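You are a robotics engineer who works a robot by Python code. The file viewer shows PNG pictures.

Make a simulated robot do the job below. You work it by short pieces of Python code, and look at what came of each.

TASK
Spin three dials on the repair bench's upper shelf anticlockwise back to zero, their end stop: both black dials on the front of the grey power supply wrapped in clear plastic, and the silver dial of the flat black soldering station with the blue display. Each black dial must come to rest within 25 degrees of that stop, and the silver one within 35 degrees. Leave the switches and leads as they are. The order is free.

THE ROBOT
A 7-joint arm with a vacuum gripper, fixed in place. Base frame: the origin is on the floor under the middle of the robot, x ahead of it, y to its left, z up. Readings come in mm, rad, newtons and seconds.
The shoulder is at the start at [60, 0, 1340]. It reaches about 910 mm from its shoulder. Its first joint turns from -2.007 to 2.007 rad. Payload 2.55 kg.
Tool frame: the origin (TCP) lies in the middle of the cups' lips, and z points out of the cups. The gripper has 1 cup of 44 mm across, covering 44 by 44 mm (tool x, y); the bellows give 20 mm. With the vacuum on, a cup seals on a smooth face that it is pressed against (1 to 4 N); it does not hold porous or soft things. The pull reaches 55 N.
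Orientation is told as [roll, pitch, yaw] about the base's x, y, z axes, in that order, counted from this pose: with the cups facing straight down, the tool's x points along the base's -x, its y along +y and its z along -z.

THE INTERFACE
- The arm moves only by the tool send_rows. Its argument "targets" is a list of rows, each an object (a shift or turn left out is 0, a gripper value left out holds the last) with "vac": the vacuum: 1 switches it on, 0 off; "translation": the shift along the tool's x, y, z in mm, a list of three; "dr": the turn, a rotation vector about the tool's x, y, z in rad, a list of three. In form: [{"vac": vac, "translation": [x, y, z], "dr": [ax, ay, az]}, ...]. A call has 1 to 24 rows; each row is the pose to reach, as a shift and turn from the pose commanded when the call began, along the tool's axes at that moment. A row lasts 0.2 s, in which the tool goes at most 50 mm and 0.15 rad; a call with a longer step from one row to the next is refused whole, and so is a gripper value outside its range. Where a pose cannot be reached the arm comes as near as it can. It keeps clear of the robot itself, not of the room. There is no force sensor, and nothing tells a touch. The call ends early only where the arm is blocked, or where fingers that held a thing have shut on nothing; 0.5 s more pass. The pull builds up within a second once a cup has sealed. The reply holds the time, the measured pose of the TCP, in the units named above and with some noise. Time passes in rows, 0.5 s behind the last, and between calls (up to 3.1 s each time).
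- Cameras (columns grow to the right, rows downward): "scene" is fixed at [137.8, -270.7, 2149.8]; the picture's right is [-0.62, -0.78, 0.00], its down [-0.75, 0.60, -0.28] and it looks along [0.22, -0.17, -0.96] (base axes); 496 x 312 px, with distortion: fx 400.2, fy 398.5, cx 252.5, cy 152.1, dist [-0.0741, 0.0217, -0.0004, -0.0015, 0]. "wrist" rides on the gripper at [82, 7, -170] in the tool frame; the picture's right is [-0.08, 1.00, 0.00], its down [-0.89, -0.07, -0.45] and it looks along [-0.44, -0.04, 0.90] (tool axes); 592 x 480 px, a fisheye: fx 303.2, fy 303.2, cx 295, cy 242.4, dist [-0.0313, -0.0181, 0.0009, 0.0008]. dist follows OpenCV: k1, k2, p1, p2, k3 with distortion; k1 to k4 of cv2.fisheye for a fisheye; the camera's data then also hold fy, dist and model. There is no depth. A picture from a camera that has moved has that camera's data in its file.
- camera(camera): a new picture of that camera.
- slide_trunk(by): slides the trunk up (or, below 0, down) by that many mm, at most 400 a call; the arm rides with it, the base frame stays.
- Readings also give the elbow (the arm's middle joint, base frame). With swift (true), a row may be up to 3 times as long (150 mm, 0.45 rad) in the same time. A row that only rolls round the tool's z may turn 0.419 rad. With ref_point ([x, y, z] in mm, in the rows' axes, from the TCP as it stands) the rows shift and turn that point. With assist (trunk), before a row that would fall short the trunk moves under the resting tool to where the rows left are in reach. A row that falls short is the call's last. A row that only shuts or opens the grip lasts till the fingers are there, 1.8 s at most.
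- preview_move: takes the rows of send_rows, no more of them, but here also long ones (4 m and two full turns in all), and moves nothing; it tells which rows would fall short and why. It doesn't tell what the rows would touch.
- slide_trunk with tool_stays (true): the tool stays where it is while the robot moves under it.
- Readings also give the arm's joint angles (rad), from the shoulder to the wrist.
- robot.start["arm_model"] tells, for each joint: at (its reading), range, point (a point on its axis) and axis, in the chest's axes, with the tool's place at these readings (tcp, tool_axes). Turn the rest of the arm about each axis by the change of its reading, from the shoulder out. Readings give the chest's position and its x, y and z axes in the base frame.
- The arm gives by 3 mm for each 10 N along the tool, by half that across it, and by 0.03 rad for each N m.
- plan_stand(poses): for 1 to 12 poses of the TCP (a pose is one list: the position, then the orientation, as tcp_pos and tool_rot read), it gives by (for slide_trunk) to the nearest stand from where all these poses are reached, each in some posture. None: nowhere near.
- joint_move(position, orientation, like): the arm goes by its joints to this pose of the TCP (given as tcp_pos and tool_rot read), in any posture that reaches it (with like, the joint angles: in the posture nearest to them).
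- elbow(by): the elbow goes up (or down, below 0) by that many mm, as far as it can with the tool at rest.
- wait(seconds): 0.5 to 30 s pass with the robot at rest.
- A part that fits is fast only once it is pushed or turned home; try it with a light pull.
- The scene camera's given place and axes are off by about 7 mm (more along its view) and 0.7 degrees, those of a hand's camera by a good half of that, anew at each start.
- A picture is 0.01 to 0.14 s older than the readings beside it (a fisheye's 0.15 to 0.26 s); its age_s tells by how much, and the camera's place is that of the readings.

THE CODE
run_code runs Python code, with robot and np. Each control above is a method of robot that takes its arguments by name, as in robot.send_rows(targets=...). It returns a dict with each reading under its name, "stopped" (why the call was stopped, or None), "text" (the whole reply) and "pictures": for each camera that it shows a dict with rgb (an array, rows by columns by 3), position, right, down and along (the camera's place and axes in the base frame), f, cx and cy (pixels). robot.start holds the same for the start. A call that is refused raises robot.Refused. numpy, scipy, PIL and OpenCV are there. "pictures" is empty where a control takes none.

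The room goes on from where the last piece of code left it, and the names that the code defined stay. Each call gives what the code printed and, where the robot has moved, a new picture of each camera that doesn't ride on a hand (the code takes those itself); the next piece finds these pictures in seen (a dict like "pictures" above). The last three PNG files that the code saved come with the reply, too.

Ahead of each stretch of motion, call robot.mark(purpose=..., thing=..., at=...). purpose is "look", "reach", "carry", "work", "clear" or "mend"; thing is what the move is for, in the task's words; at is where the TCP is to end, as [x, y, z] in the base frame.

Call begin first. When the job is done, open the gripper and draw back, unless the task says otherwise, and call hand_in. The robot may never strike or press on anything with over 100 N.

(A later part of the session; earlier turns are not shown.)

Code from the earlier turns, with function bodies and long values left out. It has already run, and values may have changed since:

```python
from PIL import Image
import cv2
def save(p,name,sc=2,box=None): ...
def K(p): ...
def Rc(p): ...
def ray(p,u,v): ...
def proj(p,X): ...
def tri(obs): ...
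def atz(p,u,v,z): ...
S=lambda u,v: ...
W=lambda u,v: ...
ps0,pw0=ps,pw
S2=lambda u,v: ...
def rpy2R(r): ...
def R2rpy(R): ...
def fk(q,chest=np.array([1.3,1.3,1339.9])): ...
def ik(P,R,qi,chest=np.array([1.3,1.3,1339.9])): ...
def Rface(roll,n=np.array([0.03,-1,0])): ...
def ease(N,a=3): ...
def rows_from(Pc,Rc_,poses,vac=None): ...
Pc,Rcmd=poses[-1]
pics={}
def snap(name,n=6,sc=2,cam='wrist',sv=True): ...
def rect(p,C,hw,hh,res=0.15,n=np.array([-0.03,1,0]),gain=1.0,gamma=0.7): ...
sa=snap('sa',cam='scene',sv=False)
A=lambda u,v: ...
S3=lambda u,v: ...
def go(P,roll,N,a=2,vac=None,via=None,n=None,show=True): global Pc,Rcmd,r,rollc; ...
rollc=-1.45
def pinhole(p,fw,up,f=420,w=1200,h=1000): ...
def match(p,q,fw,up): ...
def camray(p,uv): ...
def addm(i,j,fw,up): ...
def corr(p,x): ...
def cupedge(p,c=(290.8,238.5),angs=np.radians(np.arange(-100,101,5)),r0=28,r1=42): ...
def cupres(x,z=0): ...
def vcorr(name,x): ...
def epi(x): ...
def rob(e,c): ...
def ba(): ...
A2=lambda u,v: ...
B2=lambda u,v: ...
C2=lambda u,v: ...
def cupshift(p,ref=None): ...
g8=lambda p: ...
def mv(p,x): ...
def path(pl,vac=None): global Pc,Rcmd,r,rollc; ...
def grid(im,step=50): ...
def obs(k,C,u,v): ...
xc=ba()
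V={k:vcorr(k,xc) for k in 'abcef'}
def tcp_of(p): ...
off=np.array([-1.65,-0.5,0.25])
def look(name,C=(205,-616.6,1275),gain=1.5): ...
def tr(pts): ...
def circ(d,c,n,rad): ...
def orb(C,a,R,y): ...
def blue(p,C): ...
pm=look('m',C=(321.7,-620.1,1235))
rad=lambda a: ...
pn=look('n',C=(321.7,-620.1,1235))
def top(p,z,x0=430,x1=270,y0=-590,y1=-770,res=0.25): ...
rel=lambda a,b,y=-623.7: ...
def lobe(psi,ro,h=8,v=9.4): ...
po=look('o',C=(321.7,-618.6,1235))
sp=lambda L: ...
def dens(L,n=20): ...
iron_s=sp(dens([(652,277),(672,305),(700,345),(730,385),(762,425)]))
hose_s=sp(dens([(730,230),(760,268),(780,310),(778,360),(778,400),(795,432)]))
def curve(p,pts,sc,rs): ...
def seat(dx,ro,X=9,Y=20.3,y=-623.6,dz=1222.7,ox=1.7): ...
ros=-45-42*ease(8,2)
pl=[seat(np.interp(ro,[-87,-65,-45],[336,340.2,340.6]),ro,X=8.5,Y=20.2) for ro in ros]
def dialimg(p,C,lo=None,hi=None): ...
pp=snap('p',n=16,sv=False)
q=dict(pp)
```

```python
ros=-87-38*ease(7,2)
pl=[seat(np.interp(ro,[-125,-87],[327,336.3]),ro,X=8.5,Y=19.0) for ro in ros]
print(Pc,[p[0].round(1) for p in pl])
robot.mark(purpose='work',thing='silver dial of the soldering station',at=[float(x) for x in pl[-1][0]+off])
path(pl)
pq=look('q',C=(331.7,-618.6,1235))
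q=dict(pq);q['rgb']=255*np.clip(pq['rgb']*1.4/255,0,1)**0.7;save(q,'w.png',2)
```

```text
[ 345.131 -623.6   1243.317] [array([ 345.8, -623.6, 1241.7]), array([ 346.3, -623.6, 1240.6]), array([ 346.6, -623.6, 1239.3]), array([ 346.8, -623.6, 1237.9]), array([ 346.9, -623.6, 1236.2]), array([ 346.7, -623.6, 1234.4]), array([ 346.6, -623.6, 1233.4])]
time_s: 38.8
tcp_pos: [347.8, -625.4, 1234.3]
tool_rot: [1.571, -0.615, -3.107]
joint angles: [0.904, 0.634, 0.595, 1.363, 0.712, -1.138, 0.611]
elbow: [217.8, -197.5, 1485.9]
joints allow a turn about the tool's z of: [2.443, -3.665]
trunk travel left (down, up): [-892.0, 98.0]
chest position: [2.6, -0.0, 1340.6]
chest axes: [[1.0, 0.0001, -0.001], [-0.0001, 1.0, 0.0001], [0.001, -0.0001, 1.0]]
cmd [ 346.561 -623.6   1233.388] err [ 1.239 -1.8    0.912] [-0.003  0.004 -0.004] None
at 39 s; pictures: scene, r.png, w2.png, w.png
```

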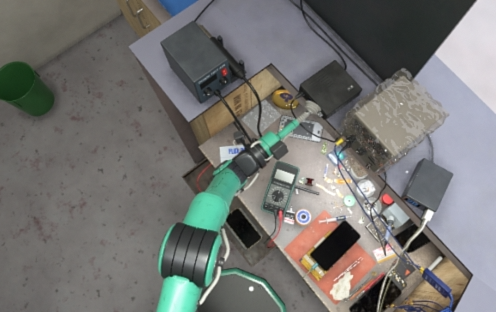

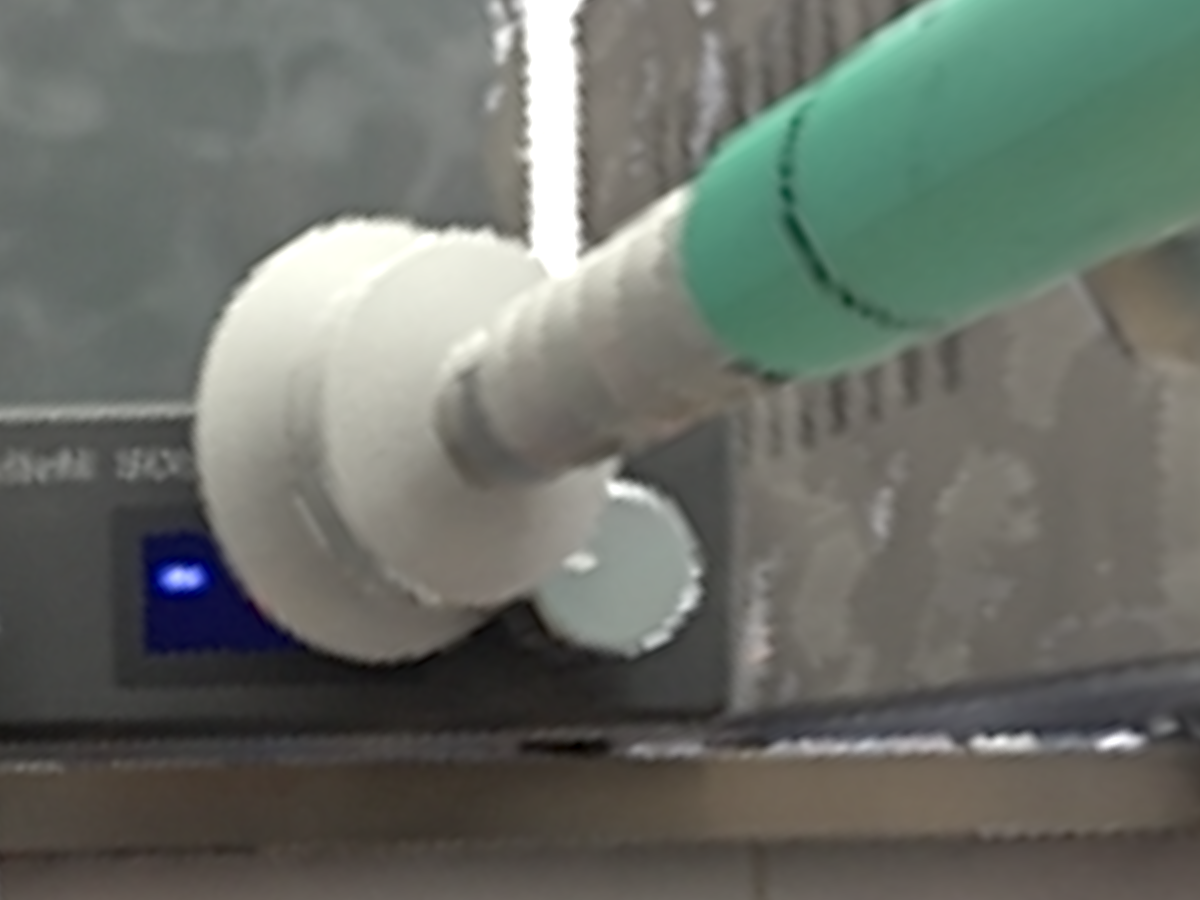

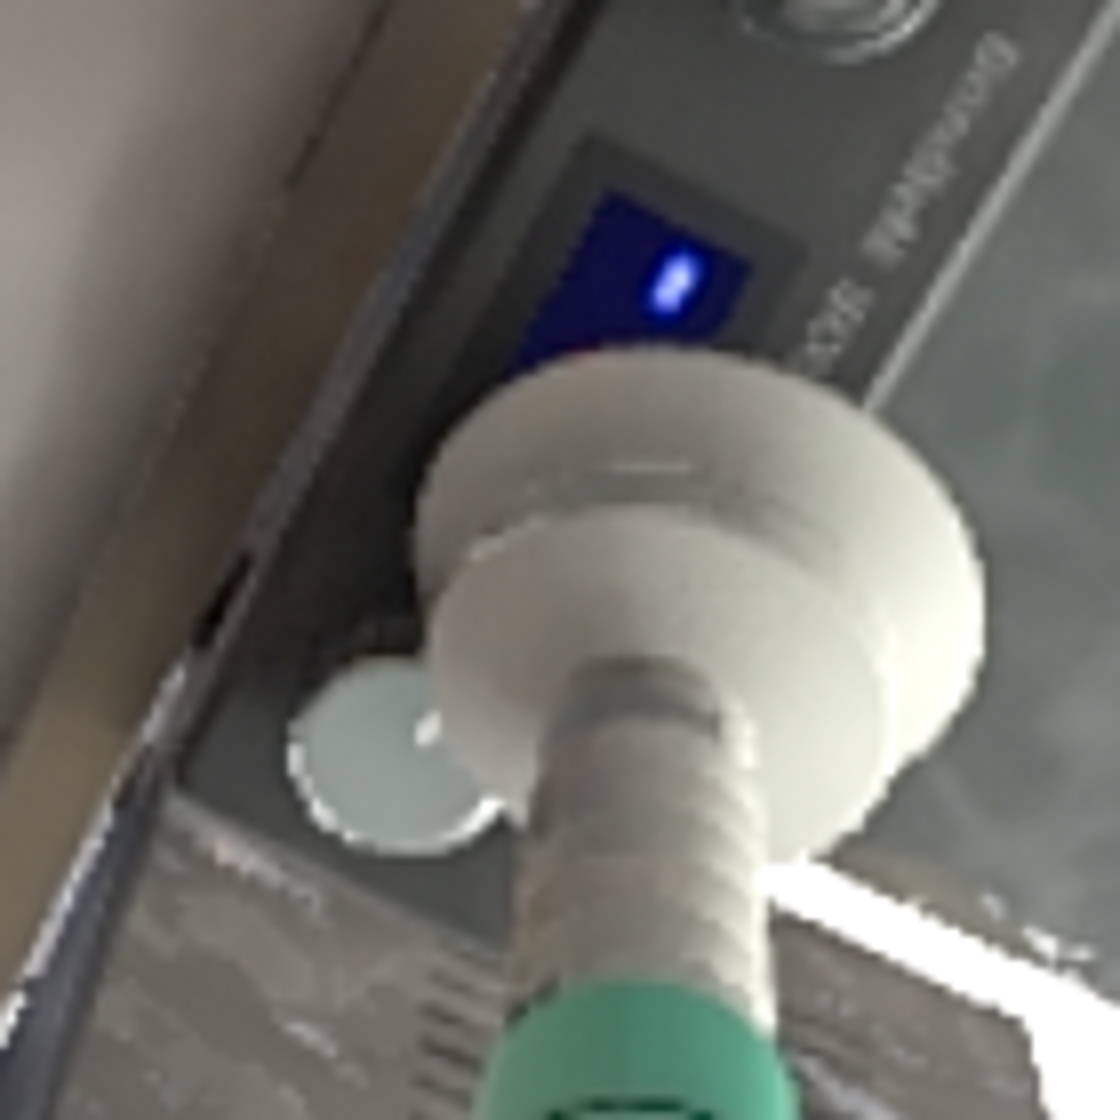

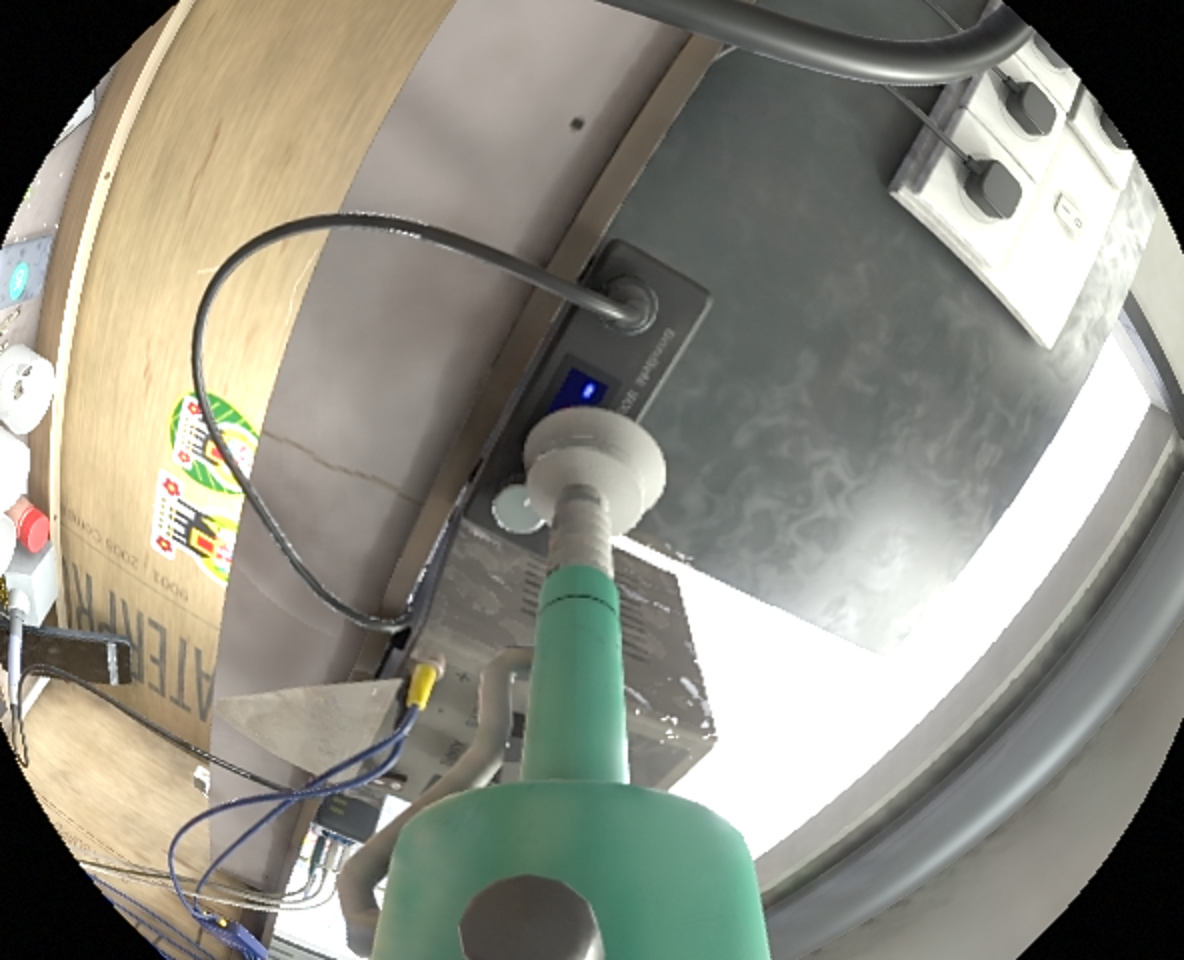

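```python
D=np.array([330.0+1.0,-623.6,1223.0])
def pol(a,R,ro,D=D):a=np.radians(a);return D+np.array([-R*np.sin(a),0,R*np.cos(a)]),np.radians(ro)
pl=[pol(-59,22,-125),pol(-61,27,-125),pol(-57,32,-125),pol(-42,35,-126),pol(-22,35.5,-128),pol(-2,35.5,-130),pol(16,35,-132),pol(24,33,-133),pol(25,30.5,-133)]
print(Pc,[p[0].round(1) for p in pl])
robot.mark(purpose='reach',thing='silver dial of the soldering station',at=[float(x) for x in pl[-1][0]+off])
path(pl)
pr_=look('r',C=(331.7,-618.6,1235))
```

```text
[ 346.561 -623.6   1233.388] [array([ 349.9, -623.6, 1234.3]), array([ 354.6, -623.6, 1236.1]), array([ 357.8, -623.6, 1240.4]), array([ 354.4, -623.6, 1249. ]), array([ 344.3, -623.6, 1255.9]), array([ 332.2, -623.6, 1258.5]), array([ 321.4, -623.6, 1256.6]), array([ 317.6, -623.6, 1253.1]), array([ 318.1, -623.6, 1250.6])]
time_s: 41.4
tcp_pos: [316.2, -625.5, 1249.9]
tool_rot: [1.571, -0.748, -3.108]
joint angles: [0.958, 0.541, 0.613, 1.457, 0.648, -1.134, 0.511]
elbow: [195.4, -194.7, 1503.7]
joints allow a turn about the tool's z of: [2.443, -3.491]
trunk travel left (down, up): [-892.0, 98.0]
chest position: [1.7, -0.6, 1340.6]
chest axes: [[1.0, 0.0, -0.0004], [0.0, 1.0, 0.0006], [0.0004, -0.0006, 1.0]]
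cmd [ 318.11  -623.6   1250.642] err [-1.91  -1.9   -0.742] [-0.003  0.003  0.002] None
at 41 s; pictures: scene, r.png, w2.png
```

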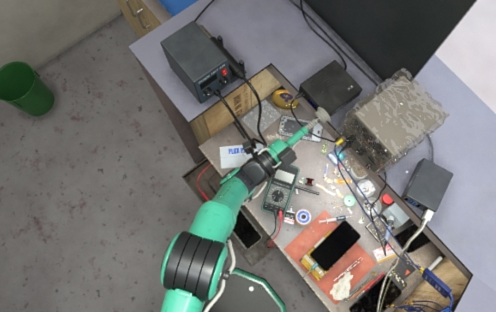

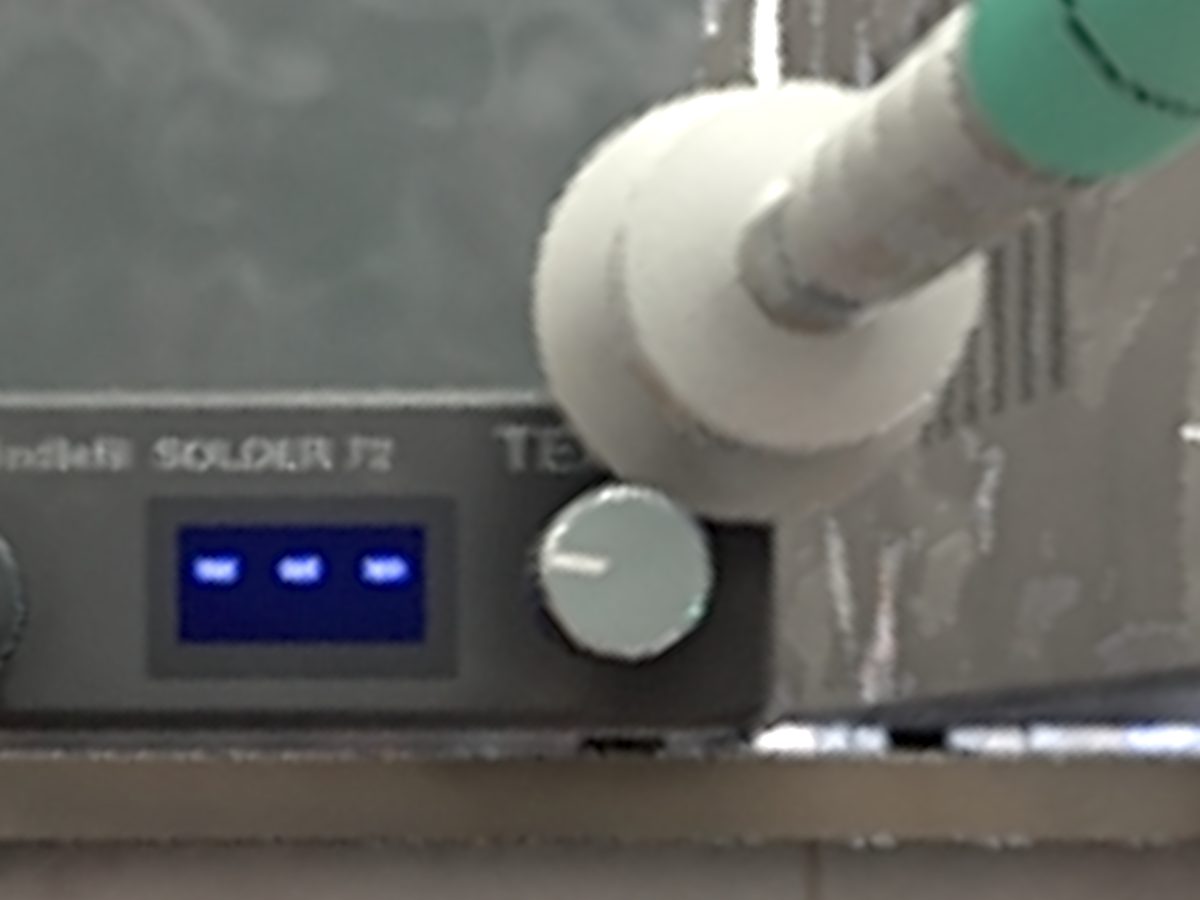

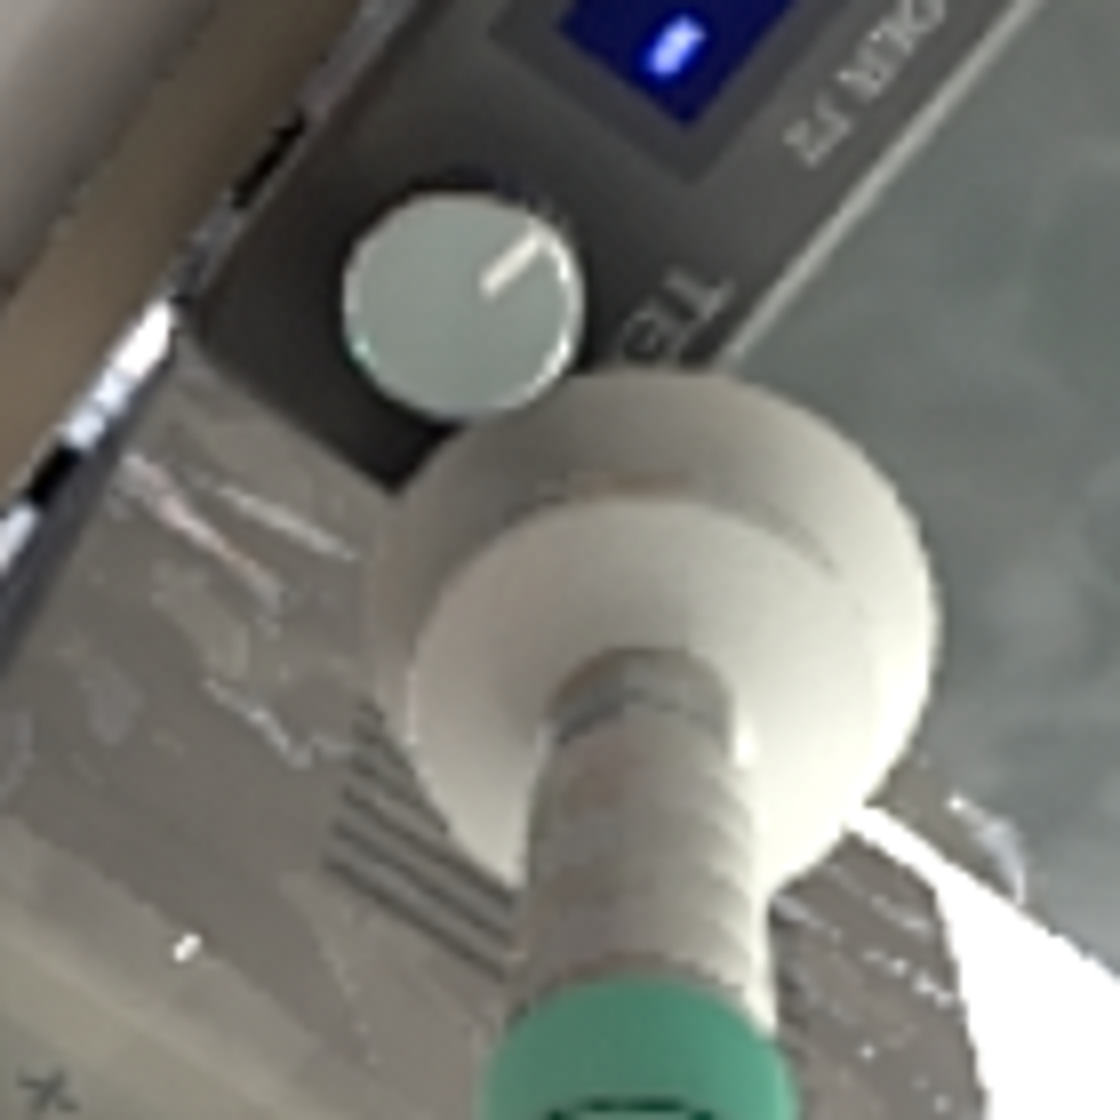

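```python
def seat2(dx,ro,**k):
    P,t=seat(dx,ro+90,**k);return P,np.radians(ro)
pl=[seat2(329.2,-133,X=10.3,Y=24.5),seat2(329.2,-133,X=9,Y=21.5),seat2(329.2,-134,X=8.3,Y=19.8)]
ros=-134-69*ease(11,2)
pl+=[seat2(np.interp(ro,[-215,-177,-155,-134],[320,326,329,329.2]),ro,X=8.2,Y=19.1) for ro in ros]
robot.mark(purpose='work',thing='silver dial of the soldering station',at=[float(x) for x in pl[-1][0]+off])
path(pl)
ps_=look('s',C=(331.7,-618.6,1235))
```

```text
time_s: 44.7
tcp_pos: [339.4, -624.1, 1238.4]
tool_rot: [-1.576, -1.169, 0.04]
joint angles: [0.916, 0.649, 0.515, 1.454, 0.691, -1.154, -0.724]
elbow: [210.8, -203.5, 1495.5]
joints allow a turn about the tool's z of: [3.84, -2.269]
trunk travel left (down, up): [-892.0, 98.0]
chest position: [2.4, 0.1, 1340.6]
chest axes: [[1.0, 0.0, -0.0009], [0.0, 1.0, 0.0], [0.0009, 0.0, 1.0]]
cmd [ 338.606 -623.6   1237.078] err [ 0.794 -0.5    1.322] [-0.004 -0.004 -0.   ] None
at 45 s; pictures: scene, r.png, w2.png
```

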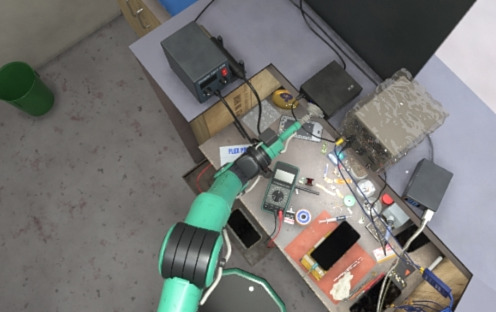

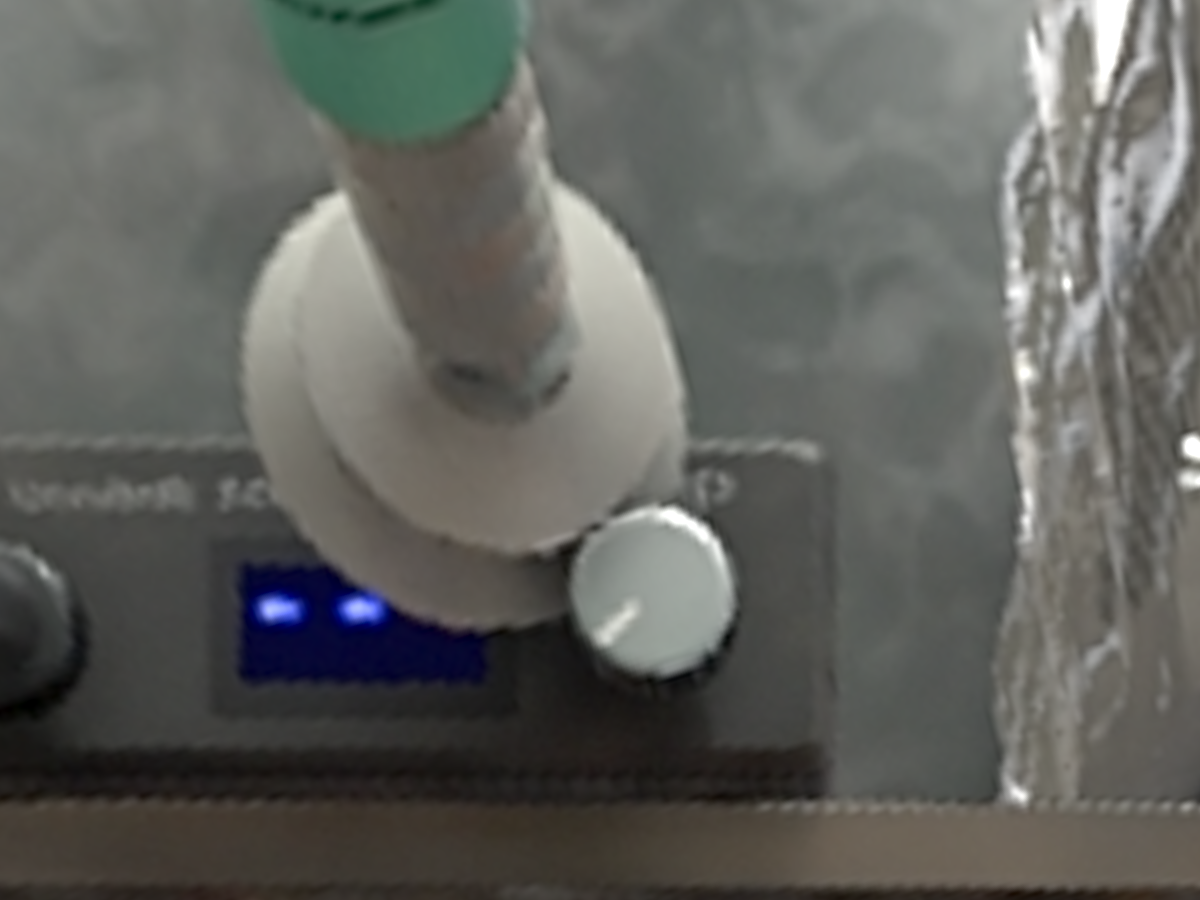

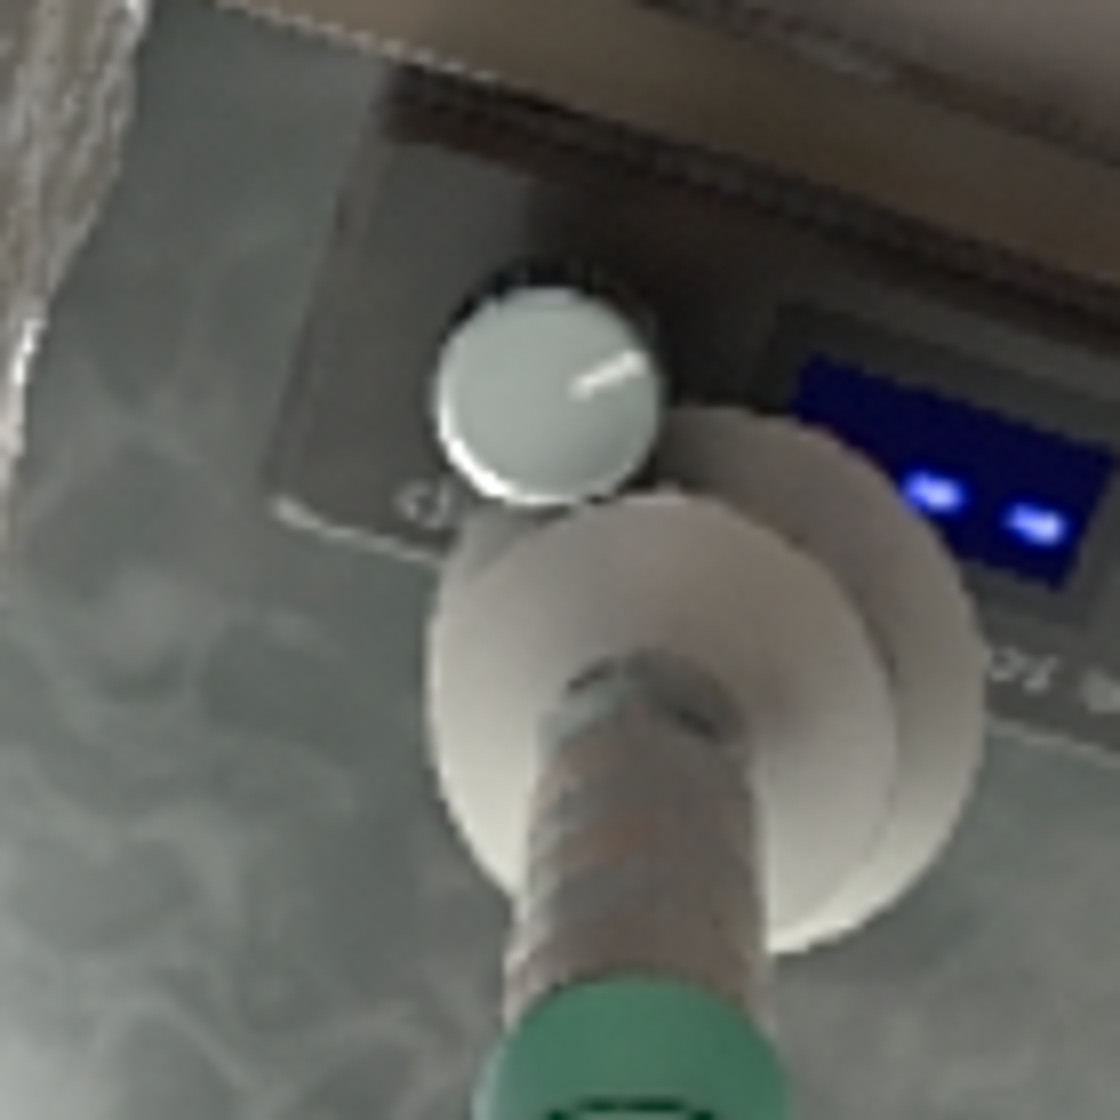

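```python
ros=-203-16*ease(4,2)
pl=[seat2(np.interp(ro,[-219,-203],[319.3,321.9]),ro,X=8.2,Y=19.1) for ro in ros]
robot.mark(purpose='work',thing='silver dial of the soldering station',at=[float(x) for x in pl[-1][0]+off])
path(pl)
pt_=look('t',C=(331.7,-621,1235))
```

```text
time_s: 45.8
tcp_pos: [339.3, -623.9, 1232.6]
tool_rot: [-1.567, -0.889, 0.032]
joint angles: [0.916, 0.67, 0.497, 1.459, 0.688, -1.157, -0.998]
elbow: [216.3, -201.7, 1489.5]
joints allow a turn about the tool's z of: [4.014, -1.92]
trunk travel left (down, up): [-892.0, 98.0]
chest position: [2.4, -0.1, 1340.6]
chest axes: [[1.0, 0.0, -0.0009], [0.0, 1.0, 0.0002], [0.0009, -0.0002, 1.0]]
cmd [ 339.393 -623.6   1232.383] err [-0.093 -0.3    0.217] [-0.005 -0.001 -0.001] None
at 46 s; pictures: scene, r.png, w2.png
```

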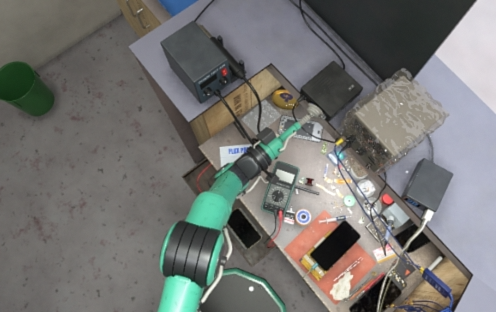

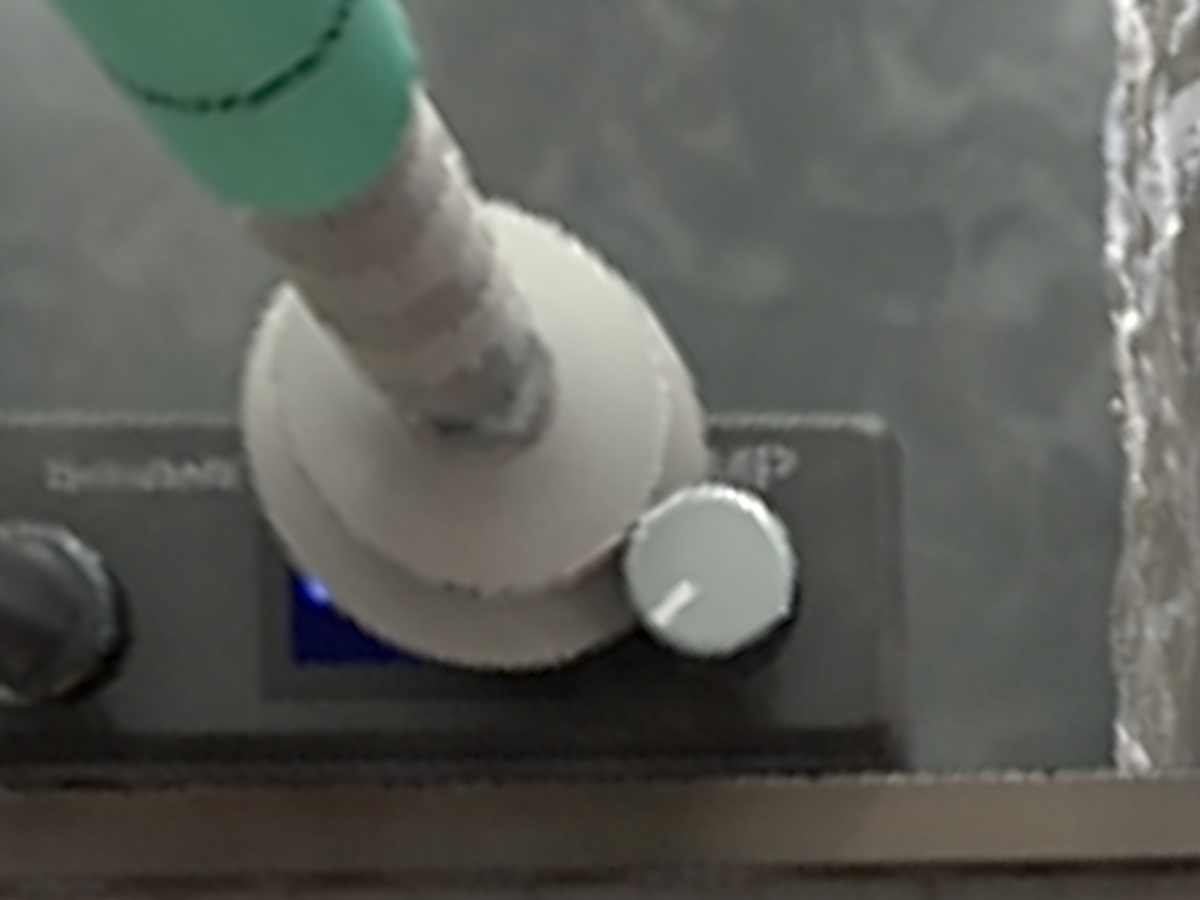

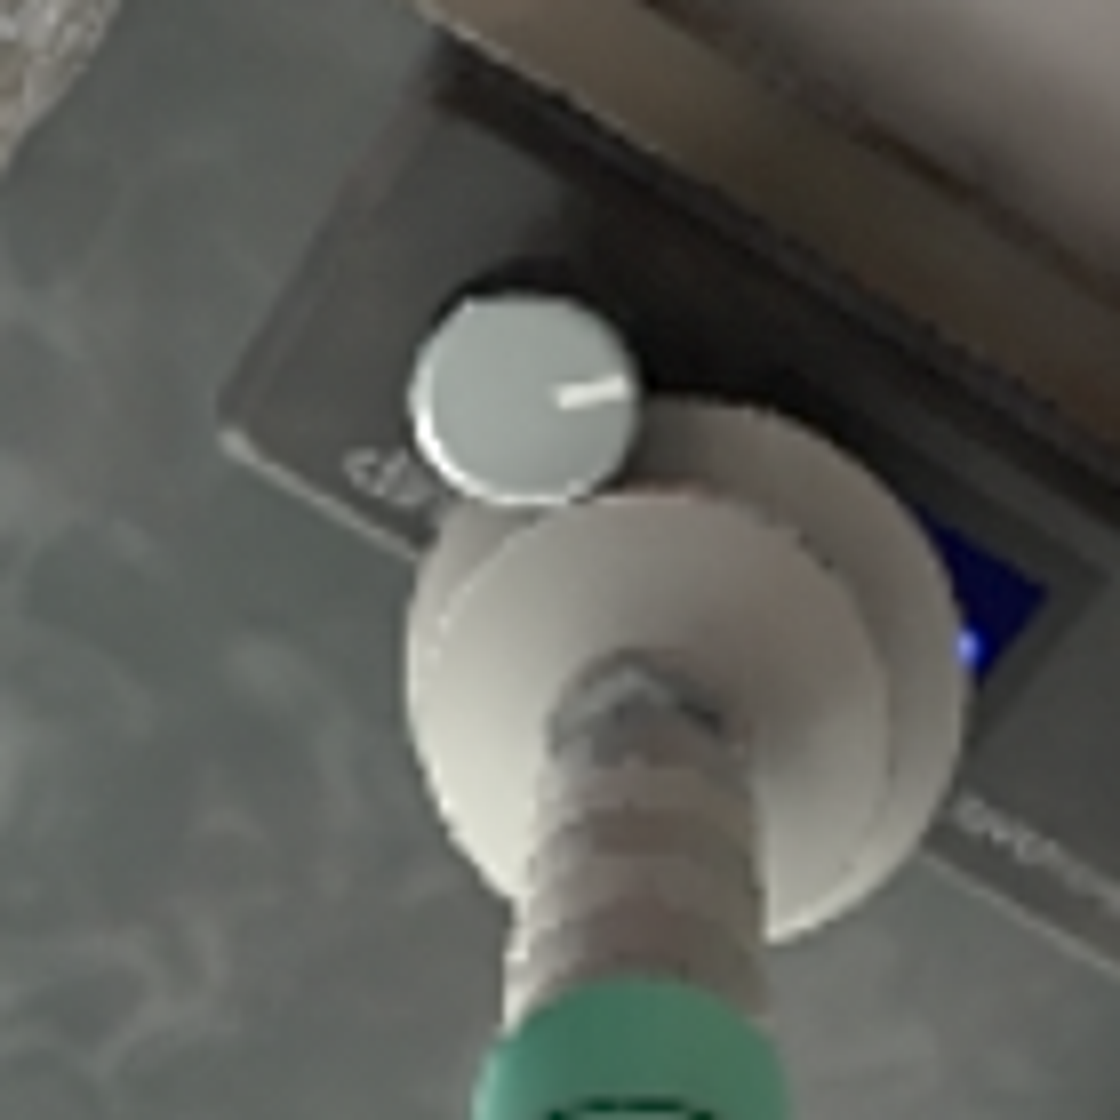

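```python
P0=Pc.copy()
d=[(3,0,1.4),(8,0.5,4),(12,4,7),(13,14,10),(10,32,14),(4,56,18),(-3,80,22),(-8,97,25),(-10,105,26)]
robot.mark(purpose='clear',thing='silver dial of the soldering station',at=[float(x) for x in P0+d[-1]+off])
path([(P0+x,rollc) for x in d],vac=0)
pu=snap('u',n=10,sv=False)
Image.fromarray(np.vstack([rect(corr(p,xc),[265,-619,1255],160,70,0.22,gain=1.6,n=np.array([0,1.,0])) for p in(pics['e'],pu)])).save('r.png')
su=snap('su',cam='scene',sv=False)
Image.fromarray(np.vstack([top(p,1245,x0=440,x1=60,res=0.35) for p in(sa,su)])).save('s2.png')
```

```text
time_s: 48.2
tcp_pos: [328.9, -519.2, 1257.8]
tool_rot: [-1.565, -0.893, 0.028]
joint angles: [0.763, 0.389, 0.599, 1.787, 0.812, -1.307, -0.941]
elbow: [213.5, -145.2, 1542.5]
joints allow a turn about the tool's z of: [4.014, -2.094]
trunk travel left (down, up): [-892.0, 98.0]
chest position: [1.7, -0.0, 1340.6]
chest axes: [[1.0, 0.0, -0.0004], [0.0, 1.0, 0.0002], [0.0004, -0.0002, 1.0]]
cmd [ 329.393 -518.6   1258.383] err [-0.493 -0.6   -0.583] [-0.004  0.001  0.003] None
at 48 s; pictures: scene, r.png, s2.png
```

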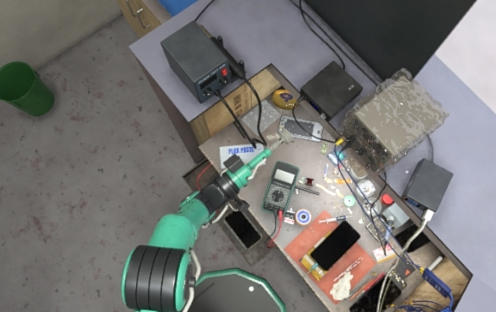

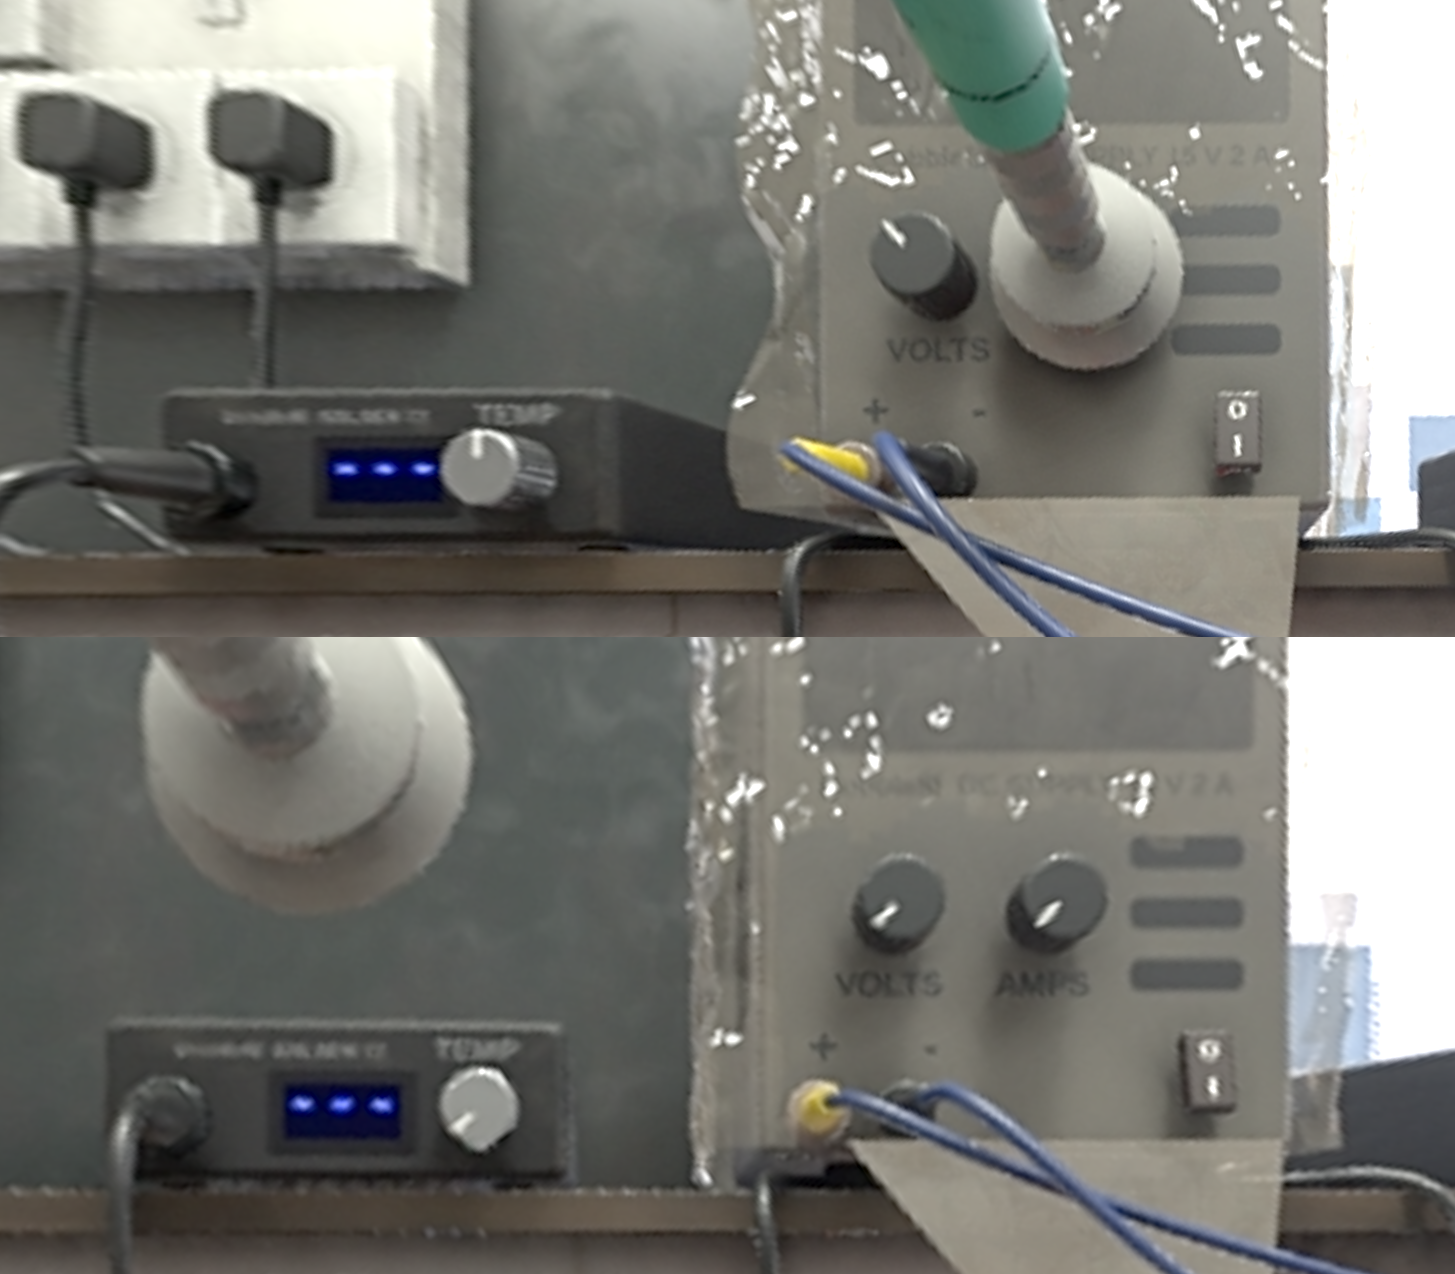

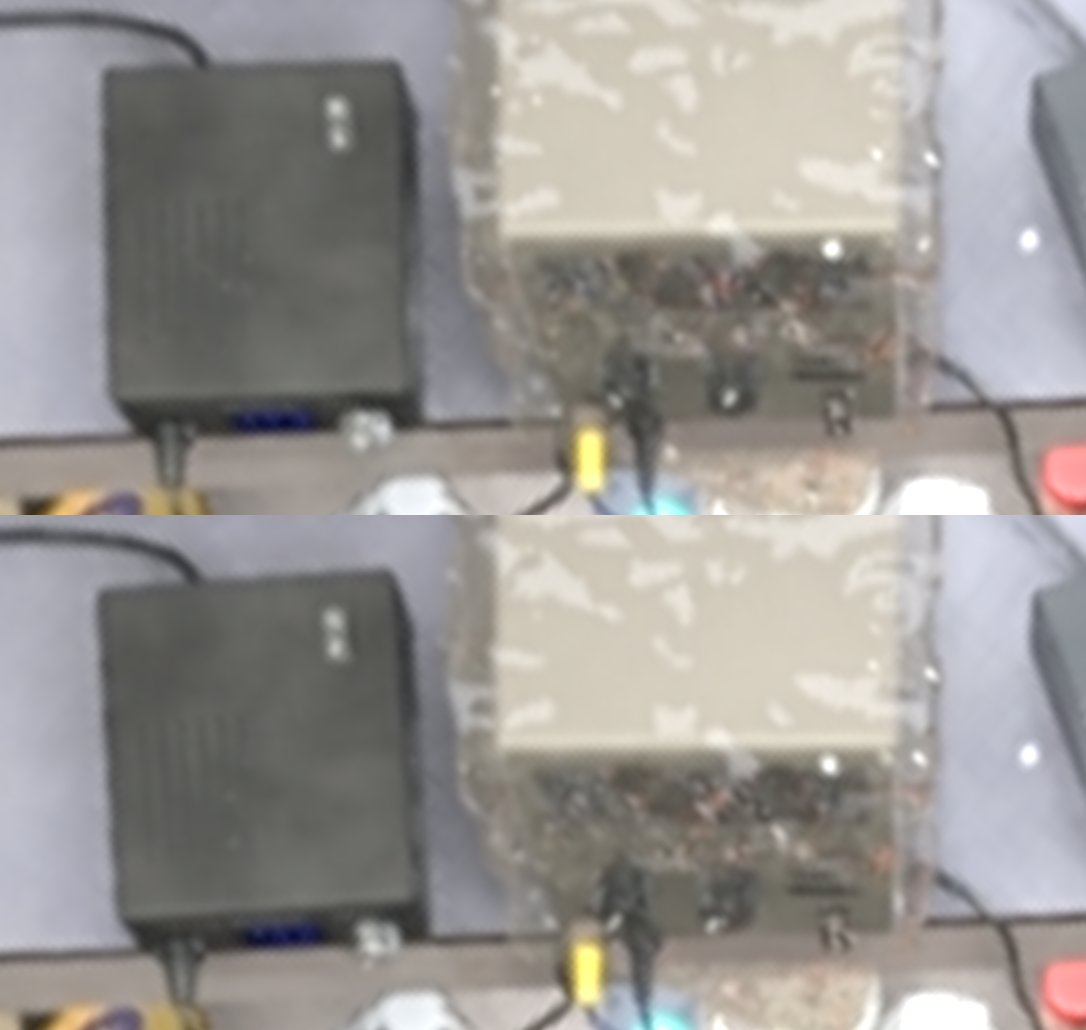

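Request:
hand_in()

```text
Handed in.
```

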